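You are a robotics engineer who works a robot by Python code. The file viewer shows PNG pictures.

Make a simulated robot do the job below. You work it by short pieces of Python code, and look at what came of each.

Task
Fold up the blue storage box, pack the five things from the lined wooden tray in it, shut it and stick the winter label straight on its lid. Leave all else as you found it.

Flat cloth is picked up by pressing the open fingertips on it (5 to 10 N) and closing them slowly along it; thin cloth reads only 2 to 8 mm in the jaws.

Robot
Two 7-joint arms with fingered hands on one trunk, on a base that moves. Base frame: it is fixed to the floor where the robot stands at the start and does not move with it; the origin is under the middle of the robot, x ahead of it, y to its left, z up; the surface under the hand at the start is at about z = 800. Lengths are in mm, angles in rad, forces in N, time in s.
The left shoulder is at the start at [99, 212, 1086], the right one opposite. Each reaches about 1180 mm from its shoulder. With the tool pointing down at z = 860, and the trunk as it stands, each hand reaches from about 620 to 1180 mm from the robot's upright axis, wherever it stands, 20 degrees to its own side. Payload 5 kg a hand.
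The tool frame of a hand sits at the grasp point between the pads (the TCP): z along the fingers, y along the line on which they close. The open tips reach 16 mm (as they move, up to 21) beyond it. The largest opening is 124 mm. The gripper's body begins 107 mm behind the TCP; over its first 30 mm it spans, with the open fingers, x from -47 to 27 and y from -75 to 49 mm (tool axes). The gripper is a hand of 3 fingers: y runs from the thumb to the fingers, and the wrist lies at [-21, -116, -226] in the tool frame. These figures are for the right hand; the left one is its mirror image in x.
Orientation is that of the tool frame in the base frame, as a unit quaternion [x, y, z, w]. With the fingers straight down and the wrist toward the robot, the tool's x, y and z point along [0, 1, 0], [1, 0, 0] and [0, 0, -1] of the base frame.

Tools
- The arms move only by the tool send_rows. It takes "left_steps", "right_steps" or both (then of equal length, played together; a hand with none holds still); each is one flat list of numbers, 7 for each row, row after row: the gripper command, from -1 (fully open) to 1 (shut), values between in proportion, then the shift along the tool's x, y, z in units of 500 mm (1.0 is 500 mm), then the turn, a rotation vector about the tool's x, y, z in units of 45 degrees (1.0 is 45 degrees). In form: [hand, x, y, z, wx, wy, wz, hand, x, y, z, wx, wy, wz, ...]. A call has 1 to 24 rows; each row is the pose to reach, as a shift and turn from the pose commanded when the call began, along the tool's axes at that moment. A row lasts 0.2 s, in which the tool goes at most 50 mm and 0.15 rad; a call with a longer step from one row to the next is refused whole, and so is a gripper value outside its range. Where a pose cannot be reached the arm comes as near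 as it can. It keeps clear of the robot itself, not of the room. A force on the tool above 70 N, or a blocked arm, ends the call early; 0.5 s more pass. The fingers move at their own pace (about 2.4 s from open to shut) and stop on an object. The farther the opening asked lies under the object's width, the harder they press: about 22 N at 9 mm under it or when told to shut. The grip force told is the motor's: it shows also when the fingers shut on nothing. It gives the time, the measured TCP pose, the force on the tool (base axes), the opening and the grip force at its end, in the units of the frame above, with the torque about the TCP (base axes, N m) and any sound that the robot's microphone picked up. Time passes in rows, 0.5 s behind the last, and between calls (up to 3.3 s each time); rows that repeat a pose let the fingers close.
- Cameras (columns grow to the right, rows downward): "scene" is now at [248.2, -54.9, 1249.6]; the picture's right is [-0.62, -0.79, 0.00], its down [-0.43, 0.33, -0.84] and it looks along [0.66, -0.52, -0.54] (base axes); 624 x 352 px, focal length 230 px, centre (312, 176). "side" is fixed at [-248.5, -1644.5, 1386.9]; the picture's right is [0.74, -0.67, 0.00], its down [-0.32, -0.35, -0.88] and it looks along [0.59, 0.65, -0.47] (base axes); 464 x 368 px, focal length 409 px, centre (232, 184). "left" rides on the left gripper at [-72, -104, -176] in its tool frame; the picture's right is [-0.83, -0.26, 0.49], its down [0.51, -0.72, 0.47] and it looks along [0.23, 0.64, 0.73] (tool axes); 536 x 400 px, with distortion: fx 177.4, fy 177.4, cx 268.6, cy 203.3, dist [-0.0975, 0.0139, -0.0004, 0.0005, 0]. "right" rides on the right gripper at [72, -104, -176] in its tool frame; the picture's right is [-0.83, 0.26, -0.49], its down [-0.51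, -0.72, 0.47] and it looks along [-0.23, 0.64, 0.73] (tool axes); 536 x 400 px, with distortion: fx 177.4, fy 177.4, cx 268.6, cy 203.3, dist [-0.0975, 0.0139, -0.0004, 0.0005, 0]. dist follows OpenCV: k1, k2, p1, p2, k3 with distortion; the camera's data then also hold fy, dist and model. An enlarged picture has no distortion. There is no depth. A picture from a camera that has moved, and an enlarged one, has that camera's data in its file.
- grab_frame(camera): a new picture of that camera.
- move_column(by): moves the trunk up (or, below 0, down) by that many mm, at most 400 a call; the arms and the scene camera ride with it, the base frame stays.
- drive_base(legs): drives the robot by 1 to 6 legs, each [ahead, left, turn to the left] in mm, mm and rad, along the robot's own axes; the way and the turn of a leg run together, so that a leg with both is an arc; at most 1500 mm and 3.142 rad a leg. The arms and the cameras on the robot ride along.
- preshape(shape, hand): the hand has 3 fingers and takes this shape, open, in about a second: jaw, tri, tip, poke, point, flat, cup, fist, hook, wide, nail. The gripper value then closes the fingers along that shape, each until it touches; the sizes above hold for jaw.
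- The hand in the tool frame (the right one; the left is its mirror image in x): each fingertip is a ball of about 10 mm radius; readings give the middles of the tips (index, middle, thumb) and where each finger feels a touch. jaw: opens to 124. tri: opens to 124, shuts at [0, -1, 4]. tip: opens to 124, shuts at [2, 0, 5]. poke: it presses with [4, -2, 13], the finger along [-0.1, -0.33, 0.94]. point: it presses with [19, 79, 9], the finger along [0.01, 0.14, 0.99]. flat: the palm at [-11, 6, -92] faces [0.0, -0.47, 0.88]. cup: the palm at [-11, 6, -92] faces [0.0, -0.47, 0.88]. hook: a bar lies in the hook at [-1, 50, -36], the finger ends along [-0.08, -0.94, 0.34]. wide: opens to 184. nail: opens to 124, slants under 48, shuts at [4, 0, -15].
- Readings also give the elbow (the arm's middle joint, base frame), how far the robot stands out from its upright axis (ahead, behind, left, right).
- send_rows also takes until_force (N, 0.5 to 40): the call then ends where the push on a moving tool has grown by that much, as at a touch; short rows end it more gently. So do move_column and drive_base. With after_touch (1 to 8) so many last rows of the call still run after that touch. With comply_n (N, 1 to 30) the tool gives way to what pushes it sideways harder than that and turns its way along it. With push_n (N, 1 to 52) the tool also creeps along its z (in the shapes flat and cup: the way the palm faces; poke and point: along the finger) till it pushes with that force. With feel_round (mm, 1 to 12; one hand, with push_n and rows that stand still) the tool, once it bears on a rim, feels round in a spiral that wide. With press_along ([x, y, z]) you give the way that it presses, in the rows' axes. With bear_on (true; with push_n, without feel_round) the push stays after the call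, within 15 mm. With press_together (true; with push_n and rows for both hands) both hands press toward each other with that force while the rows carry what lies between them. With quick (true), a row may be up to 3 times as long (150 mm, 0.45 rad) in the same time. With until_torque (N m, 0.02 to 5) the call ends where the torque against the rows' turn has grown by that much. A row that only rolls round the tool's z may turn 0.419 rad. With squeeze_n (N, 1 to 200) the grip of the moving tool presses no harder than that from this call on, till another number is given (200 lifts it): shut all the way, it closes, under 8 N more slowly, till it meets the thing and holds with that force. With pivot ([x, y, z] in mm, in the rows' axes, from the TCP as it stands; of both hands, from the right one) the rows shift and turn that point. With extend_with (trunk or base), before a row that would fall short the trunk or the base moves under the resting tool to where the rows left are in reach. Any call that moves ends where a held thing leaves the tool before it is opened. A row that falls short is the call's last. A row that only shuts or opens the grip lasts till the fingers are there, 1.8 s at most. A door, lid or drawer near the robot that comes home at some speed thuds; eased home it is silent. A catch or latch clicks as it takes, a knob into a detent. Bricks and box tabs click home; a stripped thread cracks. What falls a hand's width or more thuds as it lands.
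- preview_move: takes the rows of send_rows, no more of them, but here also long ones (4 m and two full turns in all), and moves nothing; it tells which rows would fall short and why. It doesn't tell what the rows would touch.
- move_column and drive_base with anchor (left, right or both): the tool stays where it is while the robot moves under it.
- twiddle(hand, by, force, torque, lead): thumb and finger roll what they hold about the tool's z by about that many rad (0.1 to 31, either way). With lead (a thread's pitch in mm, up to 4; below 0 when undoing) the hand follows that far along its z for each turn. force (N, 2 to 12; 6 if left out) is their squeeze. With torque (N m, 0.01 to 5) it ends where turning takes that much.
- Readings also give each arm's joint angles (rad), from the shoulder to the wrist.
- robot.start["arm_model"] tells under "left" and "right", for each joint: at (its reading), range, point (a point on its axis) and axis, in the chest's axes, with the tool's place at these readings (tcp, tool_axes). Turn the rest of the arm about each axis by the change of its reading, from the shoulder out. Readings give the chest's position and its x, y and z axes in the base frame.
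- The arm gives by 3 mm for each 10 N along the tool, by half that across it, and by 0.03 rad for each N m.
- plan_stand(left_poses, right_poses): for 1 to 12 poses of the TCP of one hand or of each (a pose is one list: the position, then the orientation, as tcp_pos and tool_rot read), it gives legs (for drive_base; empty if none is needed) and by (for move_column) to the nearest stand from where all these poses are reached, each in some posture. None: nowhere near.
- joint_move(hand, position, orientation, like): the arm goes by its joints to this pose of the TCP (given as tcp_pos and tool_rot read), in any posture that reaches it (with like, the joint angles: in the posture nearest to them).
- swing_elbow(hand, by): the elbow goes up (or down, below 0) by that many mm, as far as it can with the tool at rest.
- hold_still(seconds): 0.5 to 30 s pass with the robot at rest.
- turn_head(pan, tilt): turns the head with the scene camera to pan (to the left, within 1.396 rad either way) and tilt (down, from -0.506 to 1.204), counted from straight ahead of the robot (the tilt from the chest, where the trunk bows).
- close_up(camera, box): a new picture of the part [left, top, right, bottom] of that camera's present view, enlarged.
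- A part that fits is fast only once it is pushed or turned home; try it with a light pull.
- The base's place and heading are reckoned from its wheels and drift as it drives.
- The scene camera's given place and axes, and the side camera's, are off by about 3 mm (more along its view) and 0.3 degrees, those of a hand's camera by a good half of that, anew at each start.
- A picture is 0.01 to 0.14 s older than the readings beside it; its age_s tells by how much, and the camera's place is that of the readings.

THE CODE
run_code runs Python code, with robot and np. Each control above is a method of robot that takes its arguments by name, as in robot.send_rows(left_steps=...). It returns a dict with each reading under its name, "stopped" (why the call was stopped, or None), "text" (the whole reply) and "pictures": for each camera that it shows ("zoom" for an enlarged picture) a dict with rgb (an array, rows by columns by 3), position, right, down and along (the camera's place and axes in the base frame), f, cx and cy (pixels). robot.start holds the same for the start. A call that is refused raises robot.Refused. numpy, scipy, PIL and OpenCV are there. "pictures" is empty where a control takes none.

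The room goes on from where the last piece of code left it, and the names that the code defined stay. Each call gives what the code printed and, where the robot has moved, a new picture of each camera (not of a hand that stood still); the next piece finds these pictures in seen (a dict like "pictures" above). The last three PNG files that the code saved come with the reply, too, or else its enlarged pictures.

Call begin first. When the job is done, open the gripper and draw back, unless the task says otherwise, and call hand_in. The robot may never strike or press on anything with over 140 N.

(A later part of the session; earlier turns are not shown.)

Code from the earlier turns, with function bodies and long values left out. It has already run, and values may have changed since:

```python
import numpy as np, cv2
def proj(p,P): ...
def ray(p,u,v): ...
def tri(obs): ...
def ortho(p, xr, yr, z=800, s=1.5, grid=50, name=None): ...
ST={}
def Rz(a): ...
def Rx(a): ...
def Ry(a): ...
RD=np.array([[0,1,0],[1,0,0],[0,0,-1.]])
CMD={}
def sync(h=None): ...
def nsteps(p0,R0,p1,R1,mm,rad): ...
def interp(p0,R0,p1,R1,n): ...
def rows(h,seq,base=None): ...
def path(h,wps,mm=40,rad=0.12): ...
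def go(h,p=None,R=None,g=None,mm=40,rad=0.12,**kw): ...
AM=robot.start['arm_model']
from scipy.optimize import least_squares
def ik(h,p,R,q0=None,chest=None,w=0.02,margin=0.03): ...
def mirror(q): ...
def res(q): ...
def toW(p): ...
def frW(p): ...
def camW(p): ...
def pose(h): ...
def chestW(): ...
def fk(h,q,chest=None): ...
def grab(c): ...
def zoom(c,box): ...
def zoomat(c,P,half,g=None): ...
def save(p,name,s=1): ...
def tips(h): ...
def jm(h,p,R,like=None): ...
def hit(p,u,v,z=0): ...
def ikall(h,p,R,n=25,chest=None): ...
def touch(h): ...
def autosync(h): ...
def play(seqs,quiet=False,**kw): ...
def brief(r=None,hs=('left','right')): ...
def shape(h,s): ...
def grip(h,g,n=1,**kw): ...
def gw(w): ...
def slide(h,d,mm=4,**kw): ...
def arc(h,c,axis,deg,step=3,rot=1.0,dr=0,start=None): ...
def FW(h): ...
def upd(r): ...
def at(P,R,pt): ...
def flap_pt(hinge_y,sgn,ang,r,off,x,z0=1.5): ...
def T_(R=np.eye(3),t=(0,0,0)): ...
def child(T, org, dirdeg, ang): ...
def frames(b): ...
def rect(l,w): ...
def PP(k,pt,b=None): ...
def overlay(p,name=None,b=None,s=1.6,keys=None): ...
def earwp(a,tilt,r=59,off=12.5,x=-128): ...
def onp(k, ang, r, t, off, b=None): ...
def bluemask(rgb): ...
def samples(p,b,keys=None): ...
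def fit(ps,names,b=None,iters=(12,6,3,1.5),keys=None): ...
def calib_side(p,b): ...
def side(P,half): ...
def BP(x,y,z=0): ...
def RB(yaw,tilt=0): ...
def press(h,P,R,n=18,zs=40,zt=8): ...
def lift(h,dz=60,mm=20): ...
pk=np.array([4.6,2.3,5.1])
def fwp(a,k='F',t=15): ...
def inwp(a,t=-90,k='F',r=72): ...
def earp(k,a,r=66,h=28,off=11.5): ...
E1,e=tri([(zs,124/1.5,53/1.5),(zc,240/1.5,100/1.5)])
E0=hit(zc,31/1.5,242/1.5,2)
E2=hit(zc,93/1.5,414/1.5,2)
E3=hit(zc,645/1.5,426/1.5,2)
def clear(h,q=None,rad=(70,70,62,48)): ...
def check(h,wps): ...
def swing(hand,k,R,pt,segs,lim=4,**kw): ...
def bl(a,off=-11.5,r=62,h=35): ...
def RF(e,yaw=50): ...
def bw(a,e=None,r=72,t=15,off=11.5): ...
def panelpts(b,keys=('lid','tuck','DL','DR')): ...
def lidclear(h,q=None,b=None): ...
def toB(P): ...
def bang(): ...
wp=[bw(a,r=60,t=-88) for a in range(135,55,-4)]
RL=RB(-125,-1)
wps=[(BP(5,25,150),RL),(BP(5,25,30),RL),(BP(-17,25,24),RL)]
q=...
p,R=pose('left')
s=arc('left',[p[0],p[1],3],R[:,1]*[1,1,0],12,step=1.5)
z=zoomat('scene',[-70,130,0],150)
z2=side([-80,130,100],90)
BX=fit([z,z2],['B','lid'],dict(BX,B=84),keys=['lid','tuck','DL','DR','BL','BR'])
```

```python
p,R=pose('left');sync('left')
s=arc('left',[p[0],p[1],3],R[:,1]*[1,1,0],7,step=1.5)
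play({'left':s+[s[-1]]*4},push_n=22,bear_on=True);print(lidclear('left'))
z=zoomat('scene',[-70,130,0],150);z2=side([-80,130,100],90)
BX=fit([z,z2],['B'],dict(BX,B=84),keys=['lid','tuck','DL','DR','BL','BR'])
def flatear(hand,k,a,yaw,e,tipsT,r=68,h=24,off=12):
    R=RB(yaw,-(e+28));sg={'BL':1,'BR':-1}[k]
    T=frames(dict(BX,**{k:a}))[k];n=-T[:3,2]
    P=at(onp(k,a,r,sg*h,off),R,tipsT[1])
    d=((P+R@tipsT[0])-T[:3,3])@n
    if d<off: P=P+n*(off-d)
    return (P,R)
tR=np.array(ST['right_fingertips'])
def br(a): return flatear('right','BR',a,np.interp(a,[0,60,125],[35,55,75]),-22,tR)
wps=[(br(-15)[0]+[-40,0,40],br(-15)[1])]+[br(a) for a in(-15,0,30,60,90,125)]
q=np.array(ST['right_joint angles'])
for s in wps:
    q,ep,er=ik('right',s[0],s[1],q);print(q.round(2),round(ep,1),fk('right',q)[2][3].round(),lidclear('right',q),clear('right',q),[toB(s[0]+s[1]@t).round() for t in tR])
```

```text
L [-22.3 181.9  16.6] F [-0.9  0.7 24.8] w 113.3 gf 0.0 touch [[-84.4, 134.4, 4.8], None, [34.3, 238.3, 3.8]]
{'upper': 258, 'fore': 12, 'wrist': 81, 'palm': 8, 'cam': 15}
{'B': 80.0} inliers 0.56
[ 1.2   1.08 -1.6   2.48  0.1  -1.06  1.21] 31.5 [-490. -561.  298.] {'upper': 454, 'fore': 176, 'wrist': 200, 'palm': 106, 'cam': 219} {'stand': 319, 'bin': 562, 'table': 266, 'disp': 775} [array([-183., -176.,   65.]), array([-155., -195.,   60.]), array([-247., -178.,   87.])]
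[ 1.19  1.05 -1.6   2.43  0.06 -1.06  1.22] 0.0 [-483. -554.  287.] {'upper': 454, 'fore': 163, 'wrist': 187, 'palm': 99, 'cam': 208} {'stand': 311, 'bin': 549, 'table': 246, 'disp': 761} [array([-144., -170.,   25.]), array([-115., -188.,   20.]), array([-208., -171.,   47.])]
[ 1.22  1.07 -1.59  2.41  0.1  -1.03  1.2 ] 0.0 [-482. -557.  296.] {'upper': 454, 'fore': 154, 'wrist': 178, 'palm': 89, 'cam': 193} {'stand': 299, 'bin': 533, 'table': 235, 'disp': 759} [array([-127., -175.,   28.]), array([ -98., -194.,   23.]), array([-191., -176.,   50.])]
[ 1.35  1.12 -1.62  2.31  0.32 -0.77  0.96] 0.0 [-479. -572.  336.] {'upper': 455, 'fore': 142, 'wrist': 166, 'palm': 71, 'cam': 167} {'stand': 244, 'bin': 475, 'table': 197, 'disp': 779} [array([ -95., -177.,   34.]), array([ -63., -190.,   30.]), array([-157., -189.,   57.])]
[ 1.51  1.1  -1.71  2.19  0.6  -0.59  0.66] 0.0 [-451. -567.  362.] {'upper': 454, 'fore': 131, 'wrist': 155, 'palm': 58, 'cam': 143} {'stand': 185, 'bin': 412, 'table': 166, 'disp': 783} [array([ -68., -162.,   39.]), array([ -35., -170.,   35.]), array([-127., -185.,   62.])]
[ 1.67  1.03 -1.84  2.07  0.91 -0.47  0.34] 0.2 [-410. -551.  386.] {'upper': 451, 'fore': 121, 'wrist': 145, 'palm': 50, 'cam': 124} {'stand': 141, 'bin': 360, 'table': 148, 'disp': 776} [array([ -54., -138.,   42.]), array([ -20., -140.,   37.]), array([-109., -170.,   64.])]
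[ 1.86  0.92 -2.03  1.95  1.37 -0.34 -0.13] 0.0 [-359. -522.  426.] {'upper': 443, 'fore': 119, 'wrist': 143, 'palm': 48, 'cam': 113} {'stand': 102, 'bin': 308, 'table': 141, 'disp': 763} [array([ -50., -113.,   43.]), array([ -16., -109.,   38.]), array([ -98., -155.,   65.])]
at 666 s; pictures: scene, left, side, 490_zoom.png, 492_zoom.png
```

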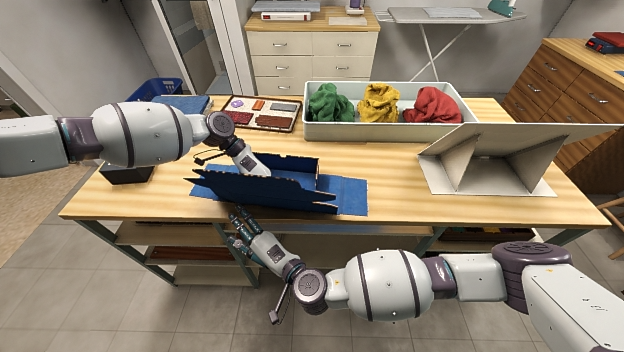

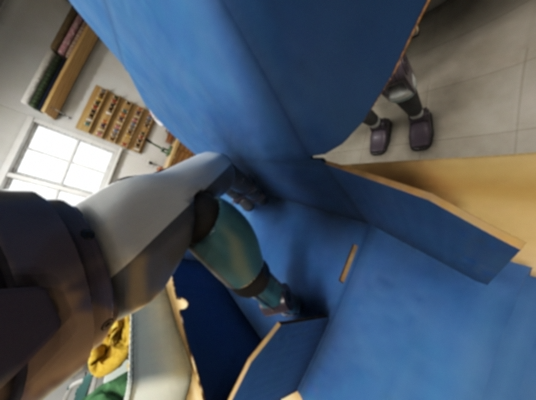

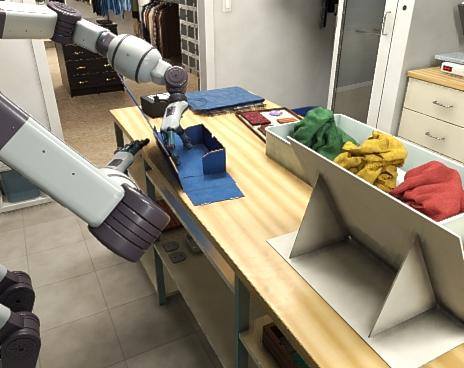

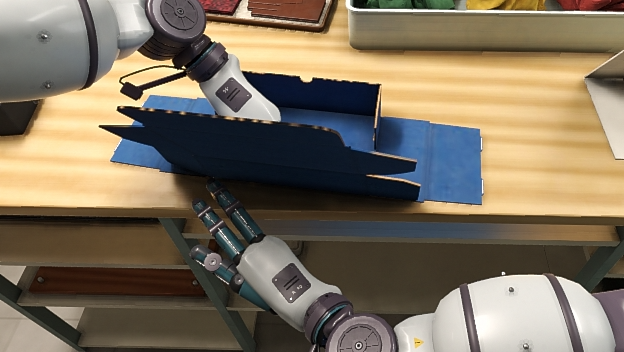

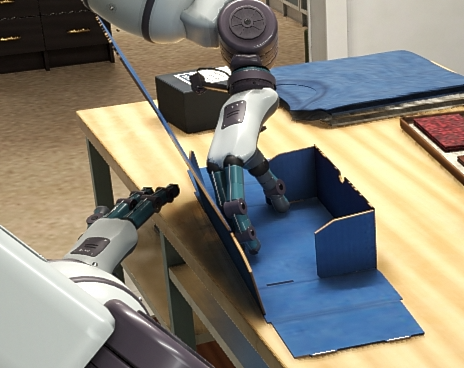

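```python
def br(a): return flatear('right','BR',a,np.interp(a,[0,60,125],[45,58,75]),-22,tR)
R1=RF(10,50);R2=br(-15)[1]
wps=[(at(BP(-150,-60,55),R1,tR[1]),R1),(at(BP(-135,-190,40),R2,tR[1]),R2),br(-15)]
check('right',wps)
play({'right':path('right',wps,mm=25)})
for a0,a1 in[(-10,20),(24,55),(58,90),(94,122)]:
    wp=[br(a) for a in np.linspace(a0,a1,int((a1-a0)/4)+1)]
    r=play({'right':path('right',wp,mm=10)+[wp[-1]]*3});print(a1,FW('right').round(2),clear('right'),[toB(t).round() for t in (touch('right') or []) if t])
    if np.linalg.norm(FW('right'))>5 or r['stopped']: break
z=zoomat('left',BP(-50,-110,40),70);overlay(z,'o1.png',dict(BX,BR=a1));
```

```text
check right err 0 {'stand': 267, 'bin': 525, 'table': 163, 'disp': 637} [ 1.58  1.1  -1.99  2.39  0.09 -0.81  1.24]
R [-265.8  -73.3  -16.6] F [-1.2  0.3 -0.3] w 0.1 gf 0.1 touch None
R [-220.8  -94.2   -8.7] F [-0.8  0.  -0.7] w 0.1 gf 0.0 touch [None, [-100.1, -21.4, 28.3], None]
20 [-0.85 -0.06 -0.49] {'stand': 234, 'bin': 475, 'table': 196, 'disp': 801} [array([ -63., -188.,   28.])]
R [-172.5  -95.7   -2.4] F [-1.  -0.8 -1.2] w 0.1 gf 0.0 touch [None, [-64.1, -10.9, 31.5], None]
55 [-0.76 -0.69  0.01] {'stand': 175, 'bin': 411, 'table': 166, 'disp': 795} [array([ -29., -172.,   32.])]
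R [-134.5  -79.2    0.4] F [-0.8 -1.2  0.3] w 119.1 gf 0.0 touch [[-82.7, 37.5, 41.4], None, None]
90 [-0.59 -2.05 -0.35] {'stand': 128, 'bin': 354, 'table': 147, 'disp': 781} [array([ -56., -127.,   41.])]
R [-111.9  -64.3    1.7] F [ 0.6 -0.7  0.4] w 119.1 gf 0.0 touch [[-76.5, 58.4, 44.6], None, None]
122 [ 0.72 -1.21  0.54] {'stand': 100, 'bin': 312, 'table': 143, 'disp': 768} [array([ -54., -106.,   45.])]
at 686 s; pictures: scene, right, side, o1.png
```

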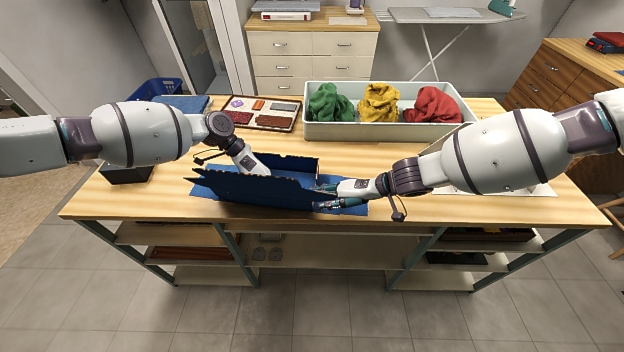

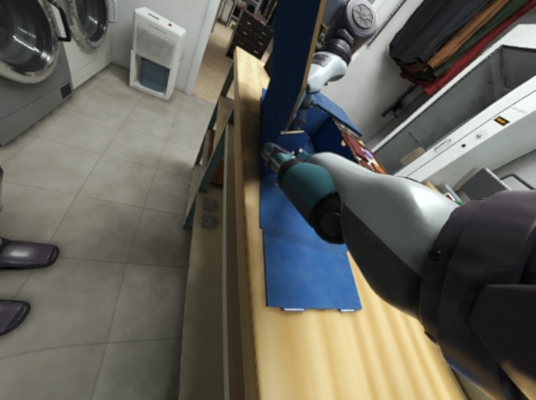

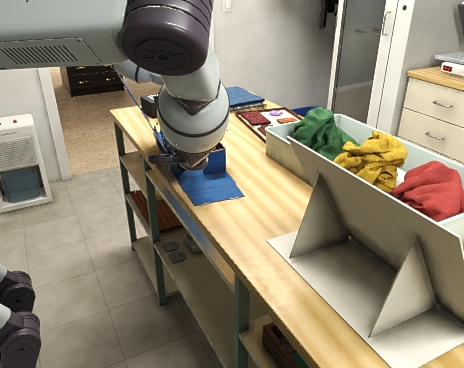

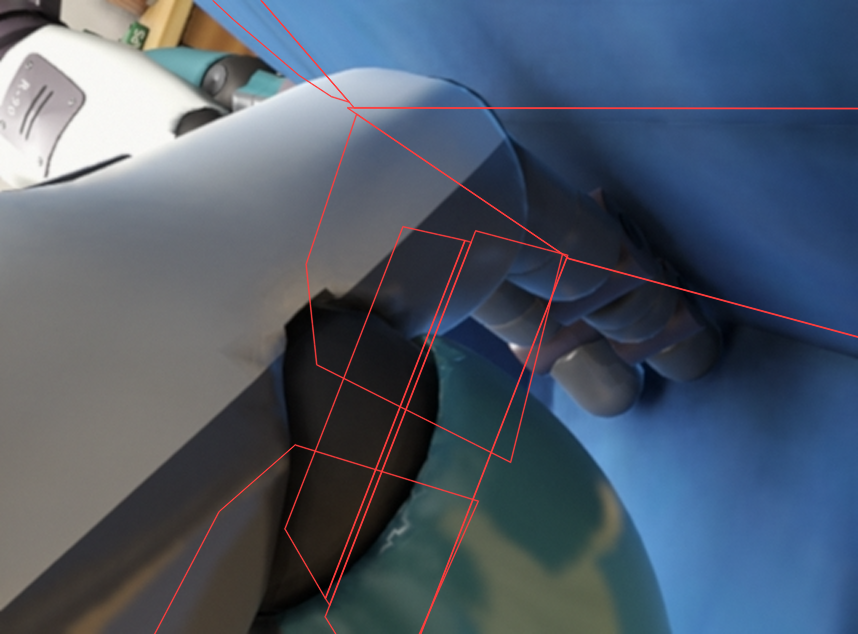

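```python
wp=[br(a) for a in (126,130)]
play({'right':path('right',wp,mm=10)+[wp[-1]]*3});print([toB(t).round() for t in (touch('right') or []) if t])
wp=[br(a) for a in range(125,55,-5)]
play({'right':path('right',wp,mm=10)});sync('right');p,R=CMD['right']
wps=[(p+[-10,-30,60],None),([-60,-130,220],RB(90))]
check('right',wps)
play({'right':path('right',wps,mm=25)})
z=zoomat('scene',BP(-30,-125,40),45);z2=side(BP(-20,-125,40),40);z3=zoomat('right',BP(-20,-125,40),70)
b=dict(BX,BR=90)
overlay(z,'o1.png',b);overlay(z2,'o2.png',b);overlay(z3,'o3.png',b);
```

```text
R [-106.8  -57.2    1.2] F [ 0.3 -1.1 -0.1] w 119.1 gf 0.1 touch [[-73.5, 64.9, 43.1], None, None]
[array([-52., -99.,  43.])]
R [-168.1  -95.4   -2.1] F [0.  1.3 1.1] w 119.1 gf 0.0 touch None
check right err 0 {'stand': 108, 'bin': 327, 'table': 192, 'disp': 814} [ 2.38  0.93 -2.17  1.87  2.24 -0.76 -0.88]
R [ -56.9 -128.9  218. ] F [0.6 0.1 0.3] w 119.1 gf 0.0 touch None
at 700 s; pictures: scene, right, side, o1.png, o2.png, o3.png
```

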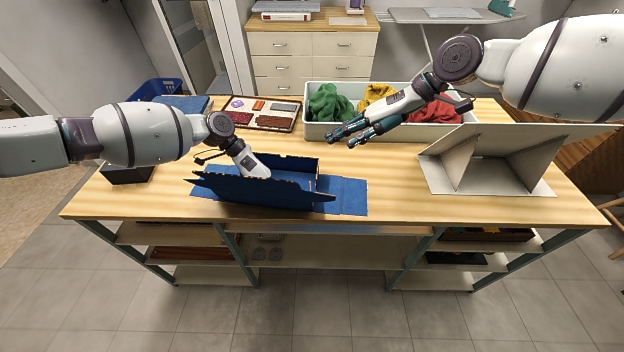

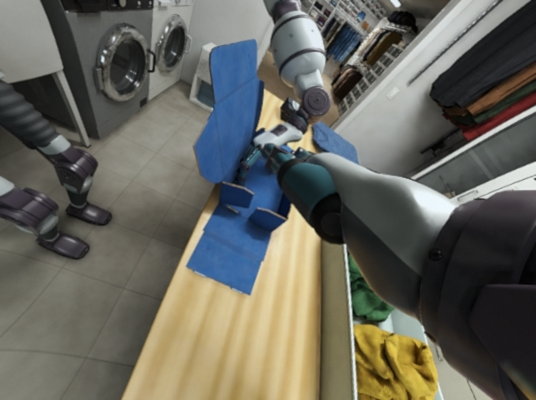

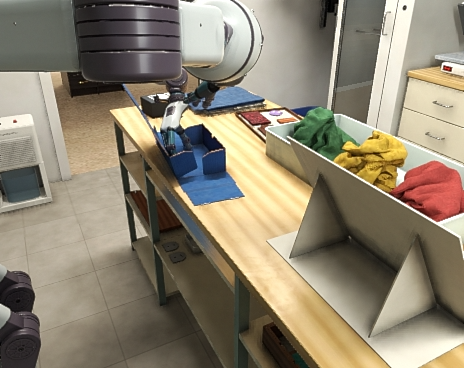

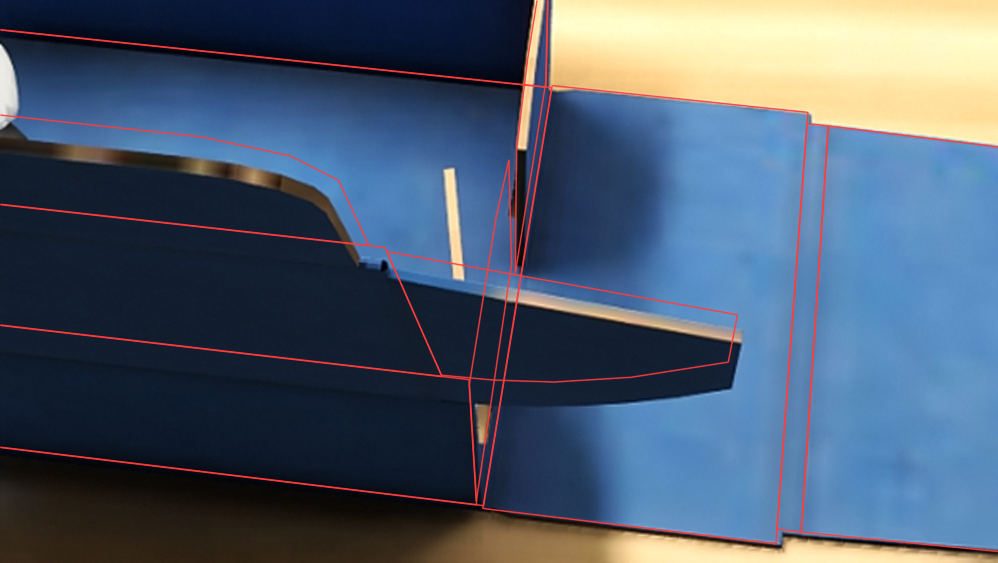

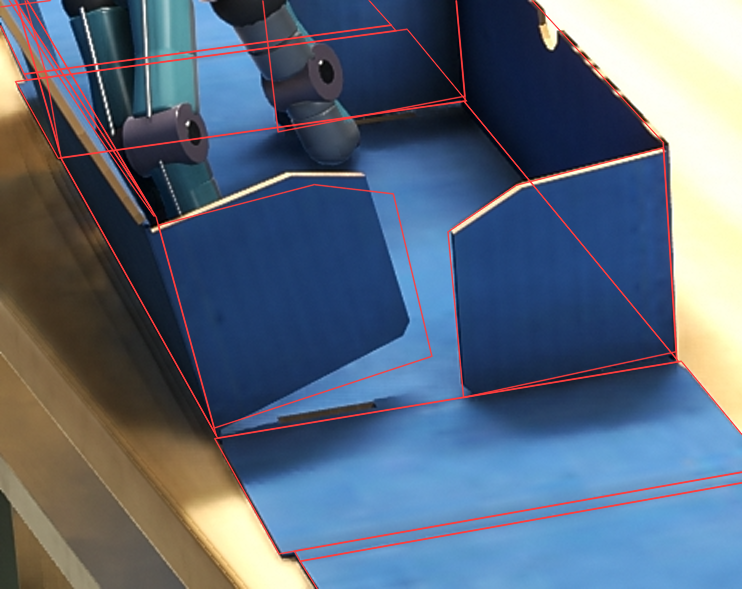

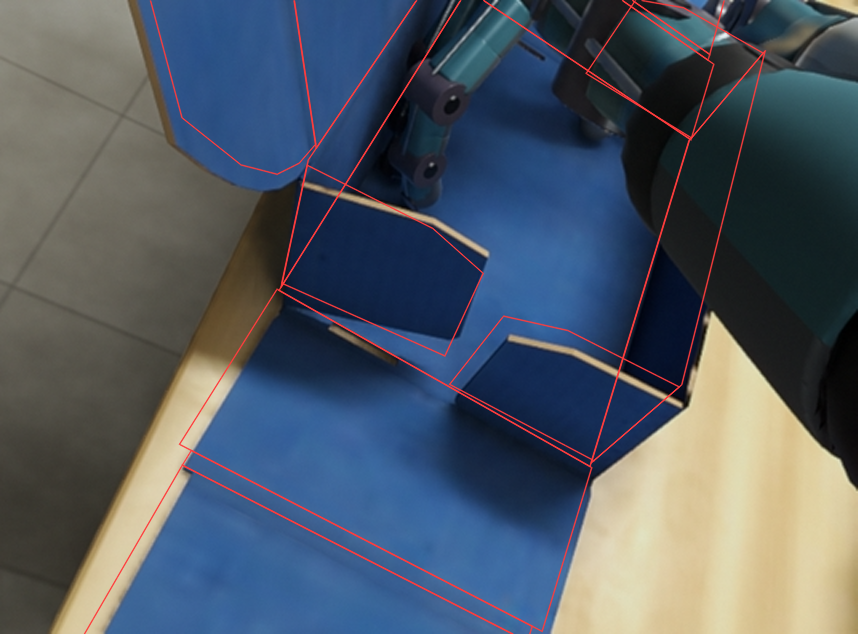

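```python
BX.update(B=77,BR=101)
shape('right','poke')
R1=Rz(-35)@RD@Rx(25)
wps=[([0,-200,400],Rz(40)@RD),([130,-420,400],R1)]
check('right',wps)
play({'right':path('right',wps,mm=35)})
g=grab('right');print(g['position'].round(),proj(g,np.array([64,-580,133.])))
z=zoomat('right',[64,-580,133],130);save(z,'o1.png',1.5)
```

```text
check right err 0 {'stand': 169, 'bin': 359, 'table': 411, 'disp': 894} [ 2.49  0.74 -2.18  1.03  1.87 -1.4   0.76]
R [ 127.9 -419.   403.1] F [-0.3 -0.9  0.1] w 0.0 gf 0.0 touch None
[ 153. -348.  608.] [291.36531959 246.95110071]
at 710 s; pictures: scene, right, side, o1.png
```

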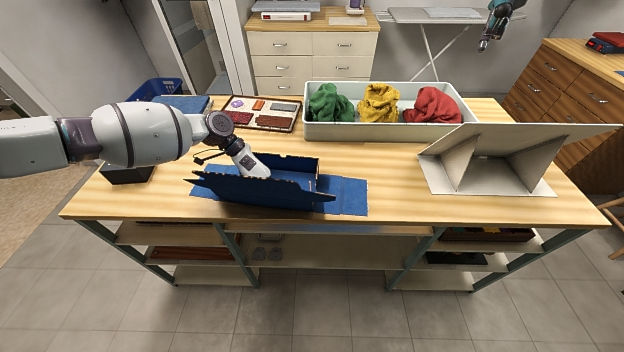

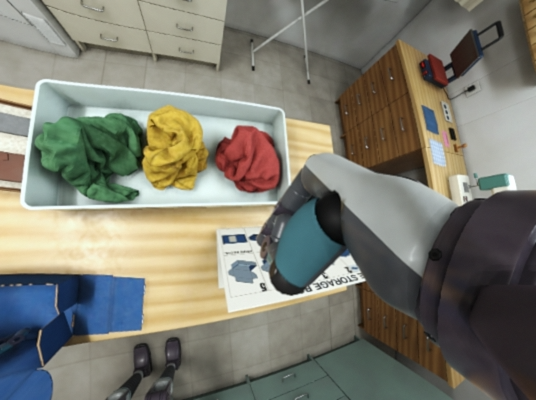

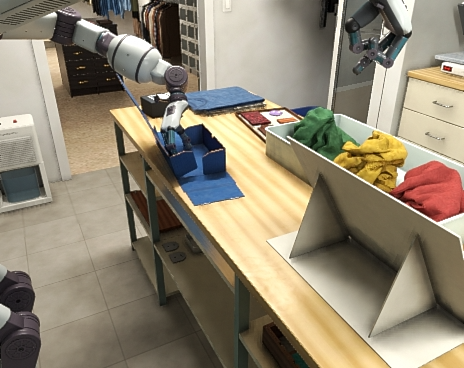

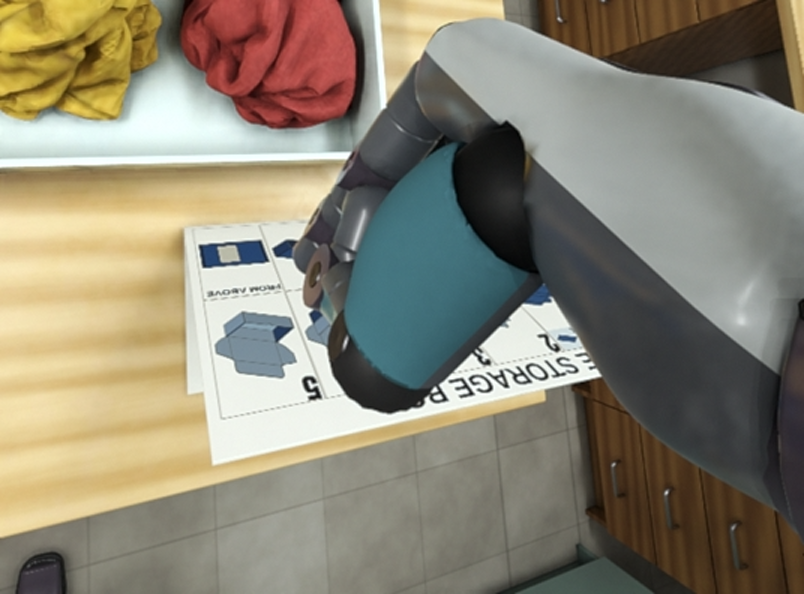

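```python
cR=np.array([[-0.83,0.26,-0.49],[-0.51,-0.72,0.47],[-0.23,0.64,0.73]]);camT=np.array([72,-104,-176.])
C=np.array([64,-580,133.]);nrm=np.array([0.87,0,0.5])
q0=np.array(ST['right_joint angles']);lo,hi=np.array(AM['right']['range']).T
def res(q):
    p,R,pts,_=fk('right',q);c=p+R@camT;d=C-c;L=np.linalg.norm(d);d=d/L;dc=cR@R.T@d
    return np.r_[3*(dc-np.array([-0.52,-0.1,0.85])),1.5*(d+nrm),(L-420)/400,max(0,380-p[2])/50,max(0,380-pts[5][2])/50,0.06*(q-q0)]
s=least_squares(res,np.clip(q0,lo+0.16,hi-0.16),bounds=(lo+0.15,hi-0.15));p,R,pts,_=fk('right',s.x)
print(s.x.round(2),p.round(),(p+R@camT).round(),res(s.x)[:9].round(2),clear('right',s.x));check('right',[(p,R)])
```

```text
[ 2.15  0.39 -2.42  0.18  1.54 -1.86  0.44] [  71. -584.  377.] [ 220. -452.  462.] [-0.05  0.18 -0.03  0.7  -0.5  -0.53 -0.09  0.06  0.  ] {'stand': 181, 'bin': 264, 'table': 434, 'disp': 979}
check right err 0 {'stand': 181, 'bin': 264, 'table': 434, 'disp': 982} [ 2.16  0.39 -2.44  0.2   1.57 -1.85  0.45]
at 710 s; pictures: none, as the robot has not moved
```

```python
go('right',p+[-8,5,0],R,mm=30)
z=zoomat('right',C,125);save(z,'o1.png',1.5)
def cardview(p,name,s=2.6):
    a=E1;down=E0-E1;down=down/np.linalg.norm(down);al=E3-E2;al=al/np.linalg.norm(al)
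    U,V=np.meshgrid(440-np.arange(int(460*s))/s,np.arange(int(325*s))/s-10)
    uv=proj(p,a+U[...,None]*al+V[...,None]*down).astype(np.float32)
    save(cv2.remap(np.ascontiguousarray(p['rgb']),uv[...,0],uv[...,1],cv2.INTER_CUBIC),name)
cardview(z,'o2.png')
```

```text
R [  65.7 -579.9  377.6] F [ 0.3 -0.5  0. ] w 0.0 gf 0.0 touch None
at 715 s; pictures: scene, right, side, o1.png, o2.png
```

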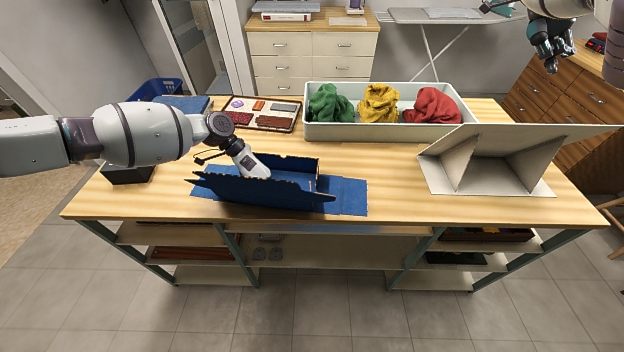

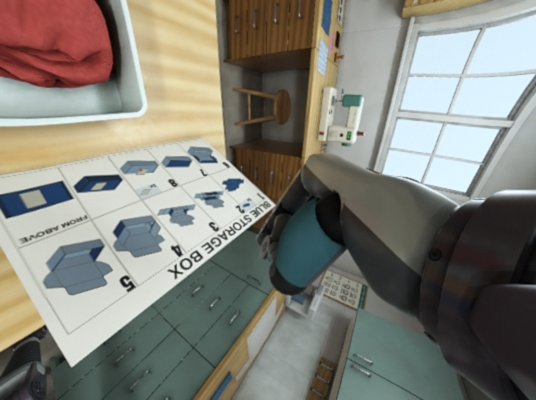

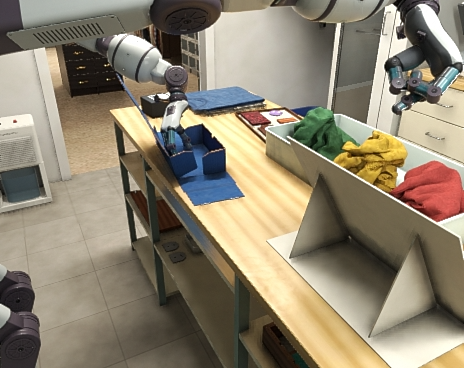

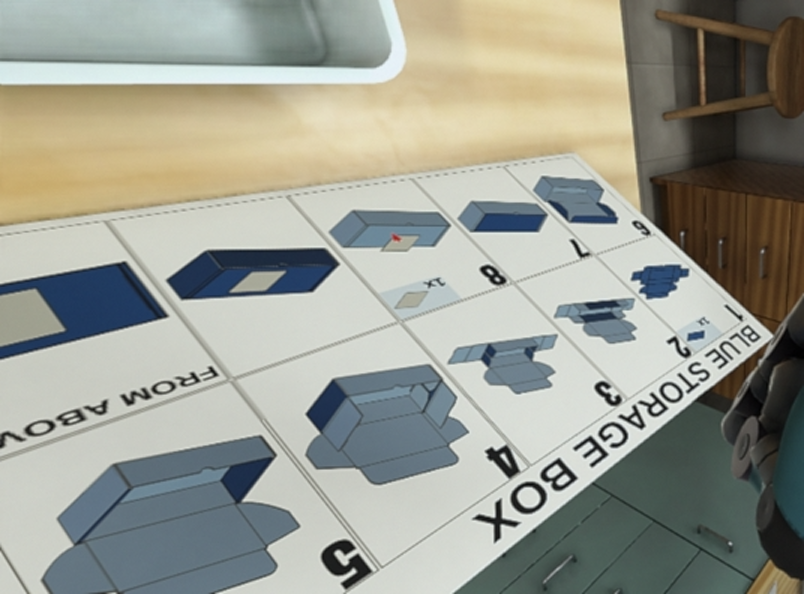

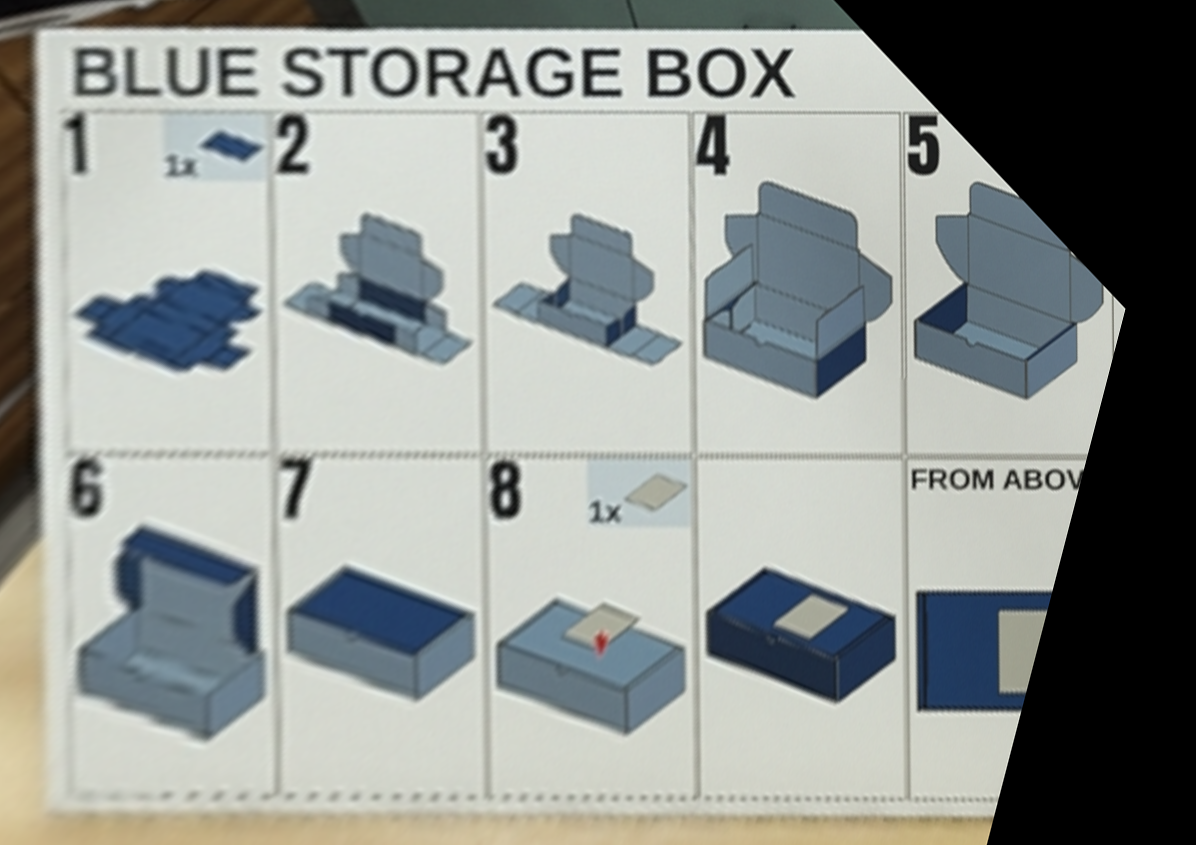

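```python
z=zoom('right',[0,130,190,272]);cardview(z,'o2.png')
wps=[([100,-420,420],Rz(-20)@RD@Rx(15)),([0,-150,330],Rz(60)@RD),(BP(-18,-95,200),RB(95))]
check('right',wps)
play({'right':path('right',wps,mm=35)});print(lidclear('right'),ST['right_joint angles'])
```

```text
check right err 0 {'stand': 174, 'bin': 291, 'table': 347, 'disp': 679} [ 2.02  0.65 -1.75  1.78  1.89 -0.84 -0.54]
R [-44.9  61.2 198.6] F [0.2 0.7 0.1] w 0.0 gf 0.0 touch None
{'upper': 401, 'fore': 206, 'wrist': 230, 'palm': 141, 'cam': 157} [2.028, 0.653, -1.737, 1.789, 1.883, -0.853, -0.524]
at 726 s; pictures: scene, right, side, o2.png
```

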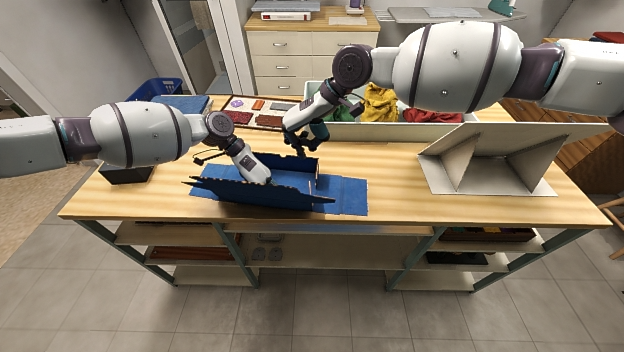

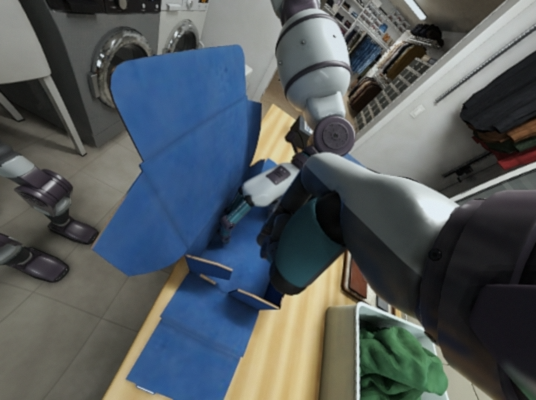

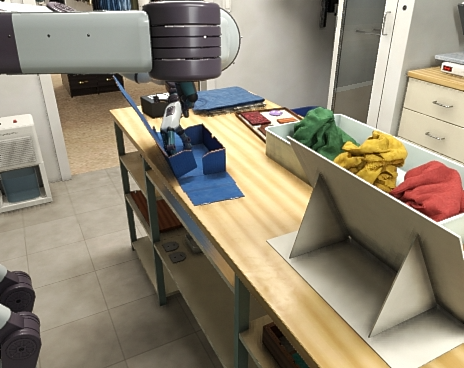

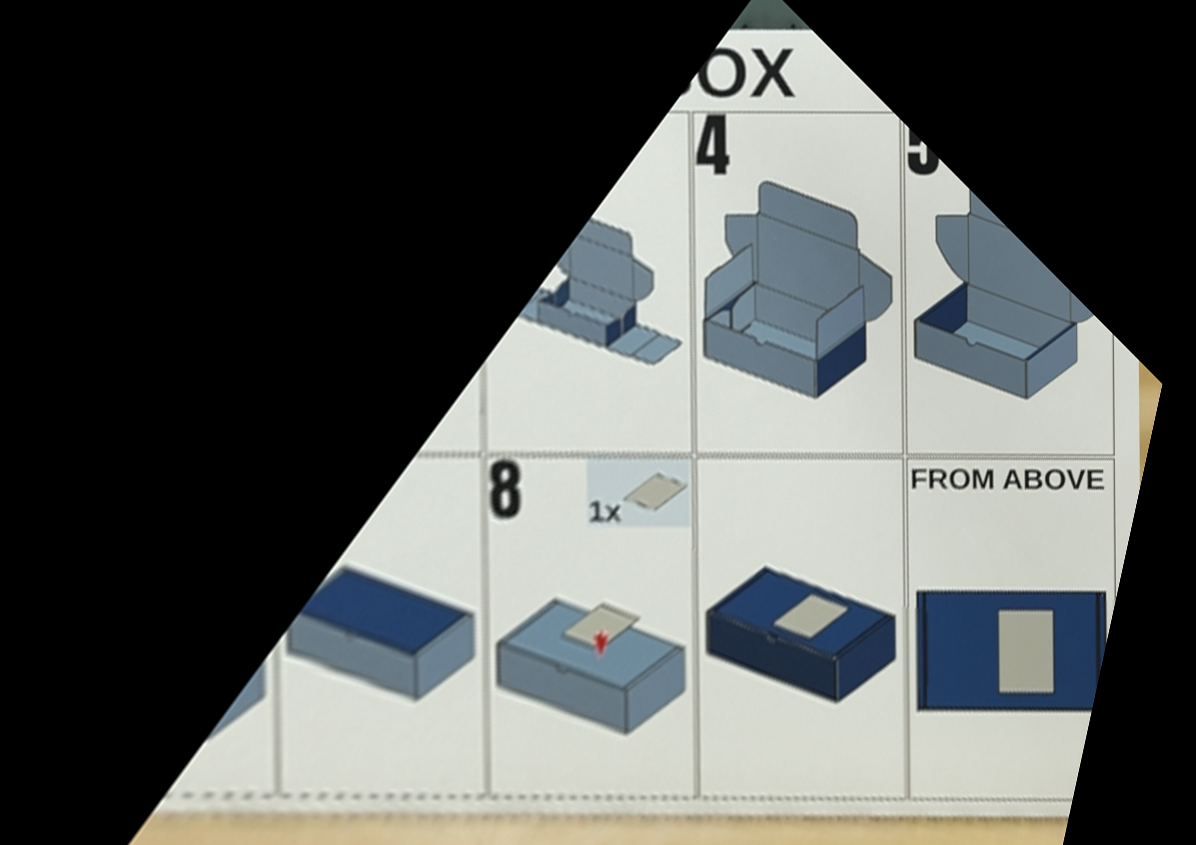

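```python
RR=RB(95)
def ein(k,a,R,pt,r=64,h=60): return (at(earp(k,a,r=r,h=h,off=-11.5),R,pt),R)
p,_=ein('BR',110,RR,pk);print(toB(p))
play({'right':path('right',[(p+[0,0,60],RR),(p,RR)],mm=12)},until_force=3)
wp=[ein('BR',a,RR,pk) for a in range(105,71,-4)]
play({'right':path('right',wp,mm=6)+[wp[-1]]*3})
wp=[ein('BR',a,RR,pk) for a in range(80,106,5)]
play({'right':path('right',wp,mm=8)});lift('right',70)
go('right',[-20,-110,260],RB(90))
z=zoomat('scene',BP(-30,-125,40),45);z2=side(BP(-20,-125,40),40)
b=dict(BX,BR=90)
overlay(z,'o1.png',b);overlay(z2,'o2.png',b);
```

```text
[-36.44759759 -94.69457708  78.00604941]
R [-57.3  66.4  77.1] F [0.2 0.5 1. ] w 0.0 gf 0.1 touch None
R [-57.6  25.9  78.9] F [-0.2  0.1 -0.6] w 0.0 gf 0.1 touch [[-64.9, 18.2, 75.1], None, None]
R [-56.5  61.8  77.7] F [0.6 0.1 0.1] w 0.0 gf 0.1 touch None
R [-55.8  61.  147.3] F [0.6 0.6 0. ] w 0.0 gf 0.0 touch None
R [ -19.9 -109.4  259.8] F [-0.3  0.3 -0.5] w 0.0 gf 0.0 touch None
at 746 s; pictures: scene, right, side, o1.png, o2.png
```

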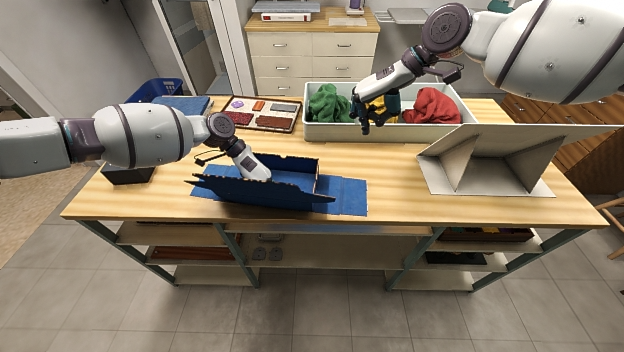

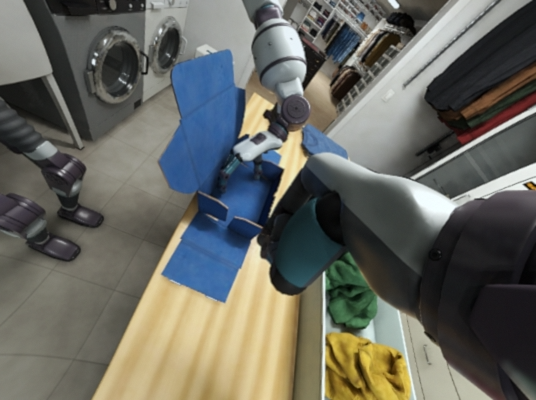

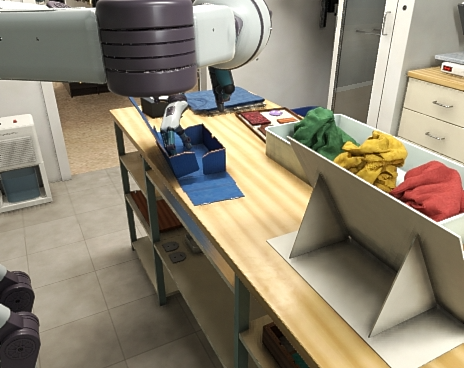

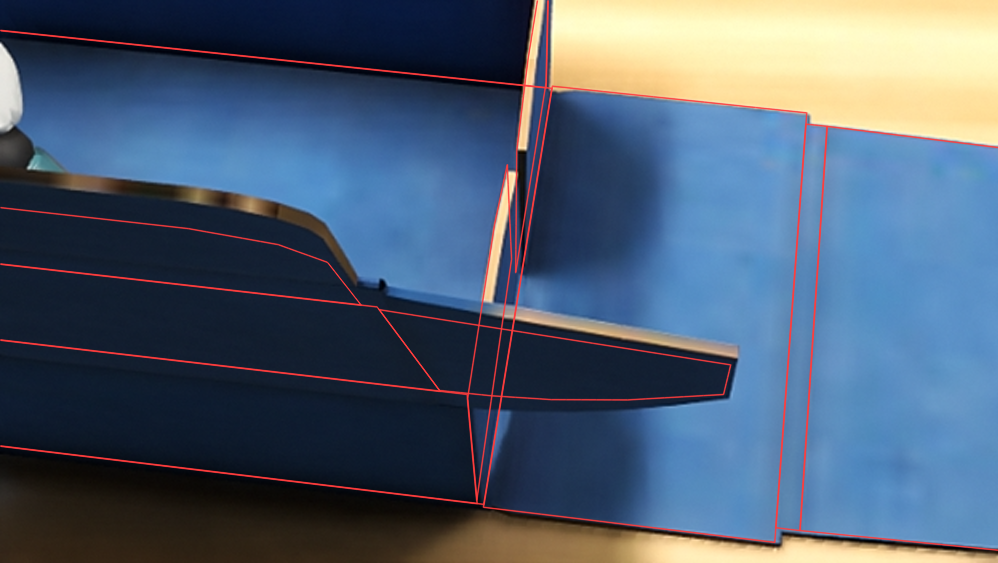

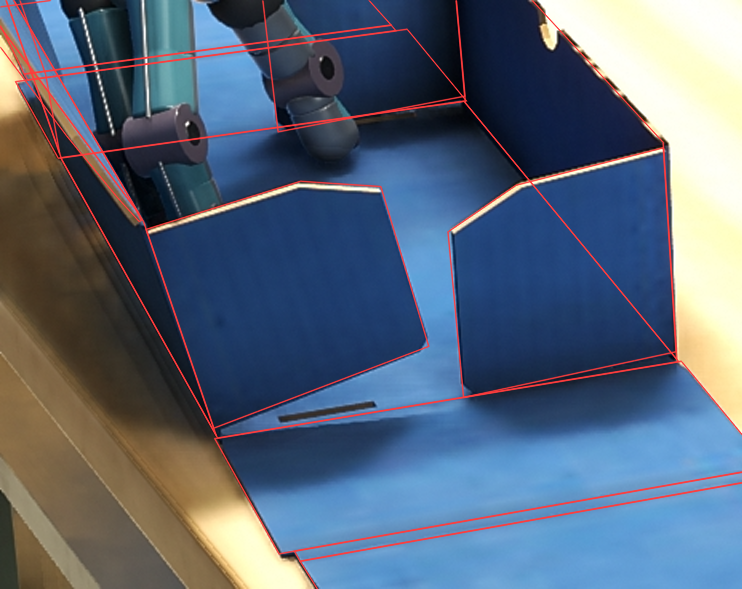

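```python
BX['BR']=89
sync('left');p,R=CMD['left']
go('left',p+[2,0,12],mm=5);sync('left')
play({'left':path('left',[(BP(0,25,40),RB(-125)),(BP(5,25,160),RB(-125)),([20,440,240],RB(-90))],mm=20,rad=0.08)})
shape('left','flat');shape('right','jaw')
z=zoomat('scene',[-70,130,0],150);z2=side([-80,130,100],90)
BX=fit([z],['x','y','yaw'],dict(BX,B=86),keys=['L','L2','R','R2'])
BX=fit([z,z2],['B','lid'],keys=['lid','tuck','DL','DR','BL','BR'])
overlay(z,'o1.png');overlay(z2,'o3.png');
RR=RB(125,-1)
wps=[(BP(5,-25,160),RR),(BP(5,-25,30),RR),(BP(-17,-25,24),RR)]
q=np.array(ST['right_joint angles'])
for s in wps:
    q,ep,er=ik('right',s[0],s[1],q);print(q.round(2),ep,fk('right',q)[2][3].round(),lidclear('right',q),clear('right',q))
```

```text
L [-20.9 180.6  20.4] F [-2.7 -1.3  6. ] w 111.5 gf 0.1 touch [[-74.7, 140.7, 3.0], None, None]
L [ 19.  441.3 238.7] F [ 0.6 -0.8  1.6] w 117.7 gf 0.1 touch None
{'x': -5.1, 'y': 153.5, 'yaw': -10.0} inliers 0.96
{'B': 76.0, 'lid': -12.2} inliers 0.48
[ 1.91  0.4  -1.65  1.42  2.13 -1.14 -1.19] 0.16480996056137115 [-205. -318.  437.] {'upper': 308, 'fore': 204, 'wrist': 258, 'palm': 143, 'cam': 187} {'stand': 149, 'bin': 197, 'table': 306, 'disp': 583}
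[ 1.76  0.36 -1.7   1.32  2.07 -1.06 -1.31] 0.21671121849812935 [-210. -300.  368.] {'upper': 261, 'fore': 133, 'wrist': 201, 'palm': 85, 'cam': 127} {'stand': 112, 'bin': 112, 'table': 176, 'disp': 534}
[ 1.76  0.38 -1.71  1.38  2.05 -1.02 -1.27] 0.0010102160314660266 [-213. -308.  366.] {'upper': 267, 'fore': 120, 'wrist': 179, 'palm': 63, 'cam': 105} {'stand': 111, 'bin': 129, 'table': 170, 'disp': 529}
at 758 s; pictures: scene, right, left, side, o1.png, o3.png
```

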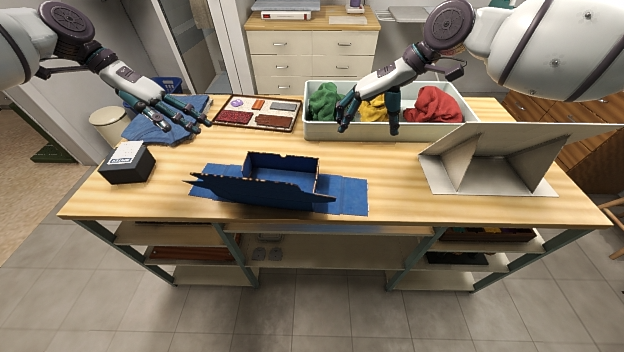

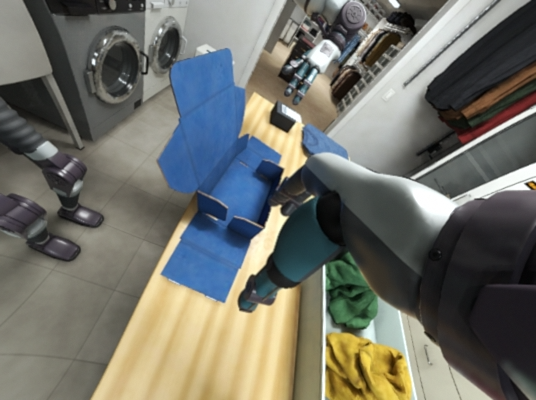

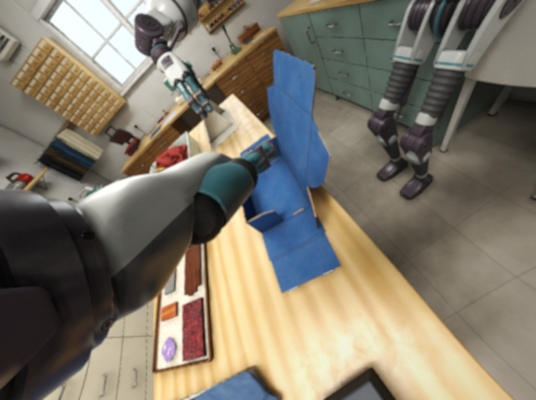

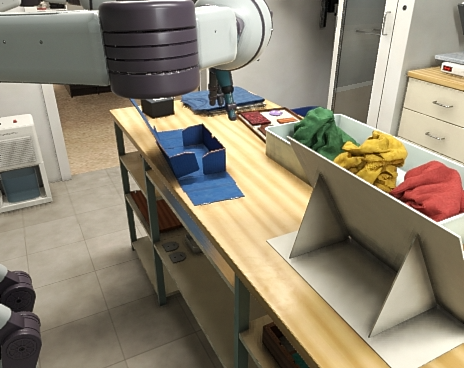

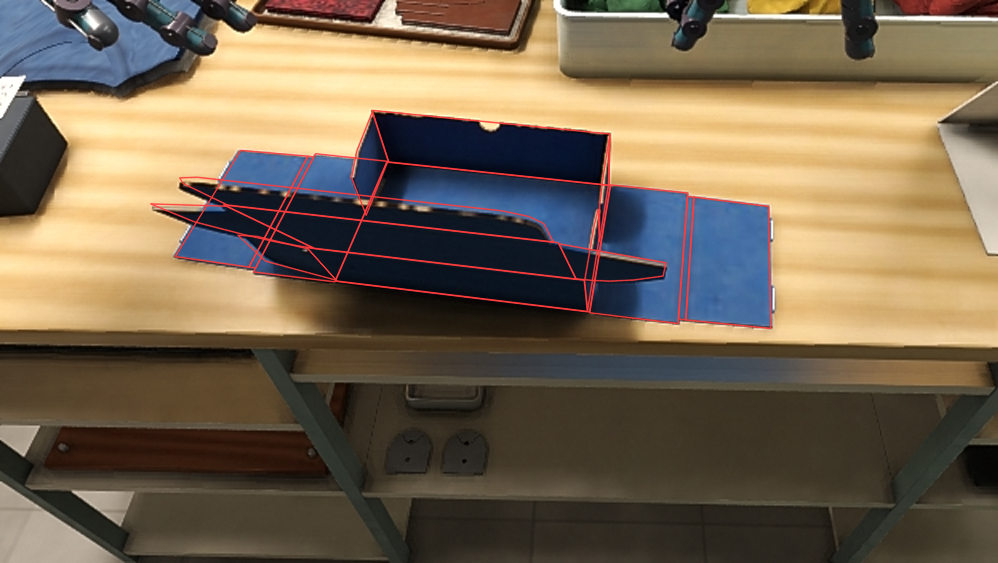

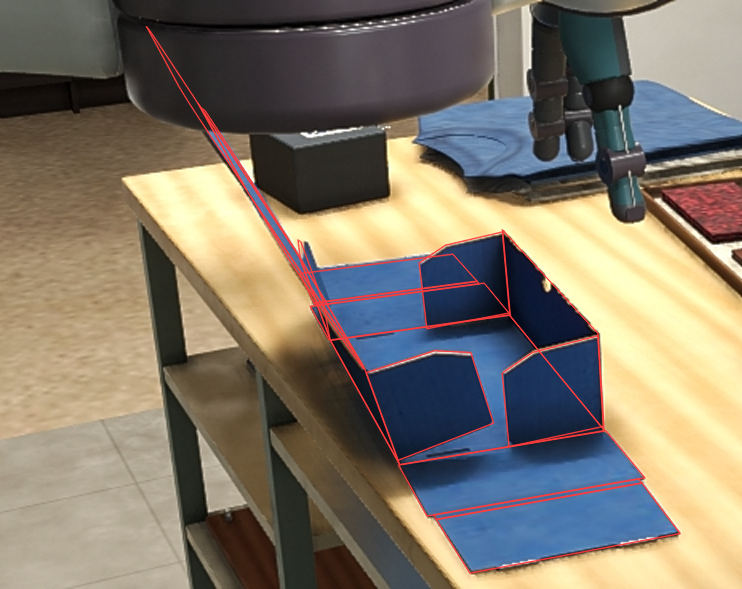

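```python
play({'right':path('right',wps[:1])})
go('right',*wps[1],mm=15,until_force=4)
go('right',*wps[2],mm=4)
press('right',BP(-17,-25),RR,n=22,zs=24)
p,R=pose('right');sync('right')
s=arc('right',[p[0],p[1],3],R[:,1]*[1,1,0],-15,step=1.5)
print('top goes',(-s[-1][1][:,2]).round(2))
play({'right':s+[s[-1]]*4},push_n=22,bear_on=True);print(lidclear('right'),clear('right'))
tL=np.array(ST['left_fingertips']);print(tL)
def blw(a): return flatear('left','BL',a,-np.interp(a,[0,60,125],[45,58,75]),-22,tL)
R2=blw(-15)[1]
wps=[(at(BP(-100,290,130),RB(-70),tL[1]),RB(-70)),(at(BP(-135,240,50),R2,tL[1]),R2),blw(-12)]
q=np.array(ST['left_joint angles'])
for s in path('left',wps+[blw(a) for a in(30,60,90,130)],mm=60,rad=0.3):
    q,ep,er=ik('left',s[0],s[1],q);print(q.round(2),round(ep,1),min(lidclear('left',q).values()),min(clear('left',q).values()))
```

```text
R [ -3.6 130.7 158.4] F [-0.4 -1.3  0.4] w 118.3 gf 0.1 touch None
R [ -5.4 127.5  30.9] F [0.5 0.1 0.4] w 118.3 gf 0.0 touch None
R [-26.5 130.4  26.7] F [ 1.   0.3 -0.8] w 118.3 gf 0.2 touch None
R [-24.9 133.3  15.9] F [ 1.8 -4.8 23.6] w 115.2 gf 0.1 touch [None, [-46.4, 207.3, 2.7], [5.0, 60.5, 2.6]]
top goes [-0.23 -0.14  0.96]
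R [-30.  132.2  13.4] F [-0.5 -3.5 22.1] w 115.1 gf 0.0 touch [[-68.1, 197.2, 1.0], [-50.0, 206.4, 1.1], [3.9, 58.7, 2.4]]
{'upper': 301, 'fore': 88, 'wrist': 127, 'palm': 36, 'cam': 54} {'stand': 106, 'bin': 180, 'table': 137, 'disp': 550}
[[-15.7 114.8 -24.9]
 [ 14.1 129.9 -23.8]
 [-52.8  68.7 -58.3]]
[ 2.22  1.14 -2.02  1.46  2.35 -1.26 -1.52] 0.0 159 280
[ 2.2   1.23 -2.04  1.5   2.33 -1.2  -1.51] 0.0 149 249
[ 2.18  1.31 -2.06  1.53  2.31 -1.14 -1.51] 0.0 156 224
[ 2.15  1.38 -2.09  1.54  2.31 -1.09 -1.52] 0.0 177 206
[ 2.12  1.46 -2.11  1.67  2.28 -0.9  -1.41] 0.0 153 202
[ 2.08  1.53 -2.15  1.79  2.25 -0.71 -1.3 ] 0.0 138 193
[ 2.03  1.58 -2.2   1.9   2.19 -0.5  -1.19] 0.0 134 175
[ 2.01  1.53 -2.22  1.91  2.18 -0.43 -1.15] 0.0 113 158
[ 1.99  1.47 -2.24  1.92  2.15 -0.35 -1.1 ] 0.0 95 141
[ 1.98  1.41 -2.2   1.85  2.26 -0.42 -1.21] 0.0 81 134
[ 1.96  1.35 -2.16  1.77  2.35 -0.49 -1.3 ] 0.0 74 134
[ 1.95  1.26 -2.12  1.67  2.42 -0.59 -1.4 ] 0.0 61 120
[ 1.93  1.16 -2.08  1.6   2.46 -0.69 -1.49] 0.0 51 101
[ 1.91  1.08 -2.05  1.53  2.48 -0.8  -1.58] 0.0 44 98
at 776 s; pictures: scene, right, side
```

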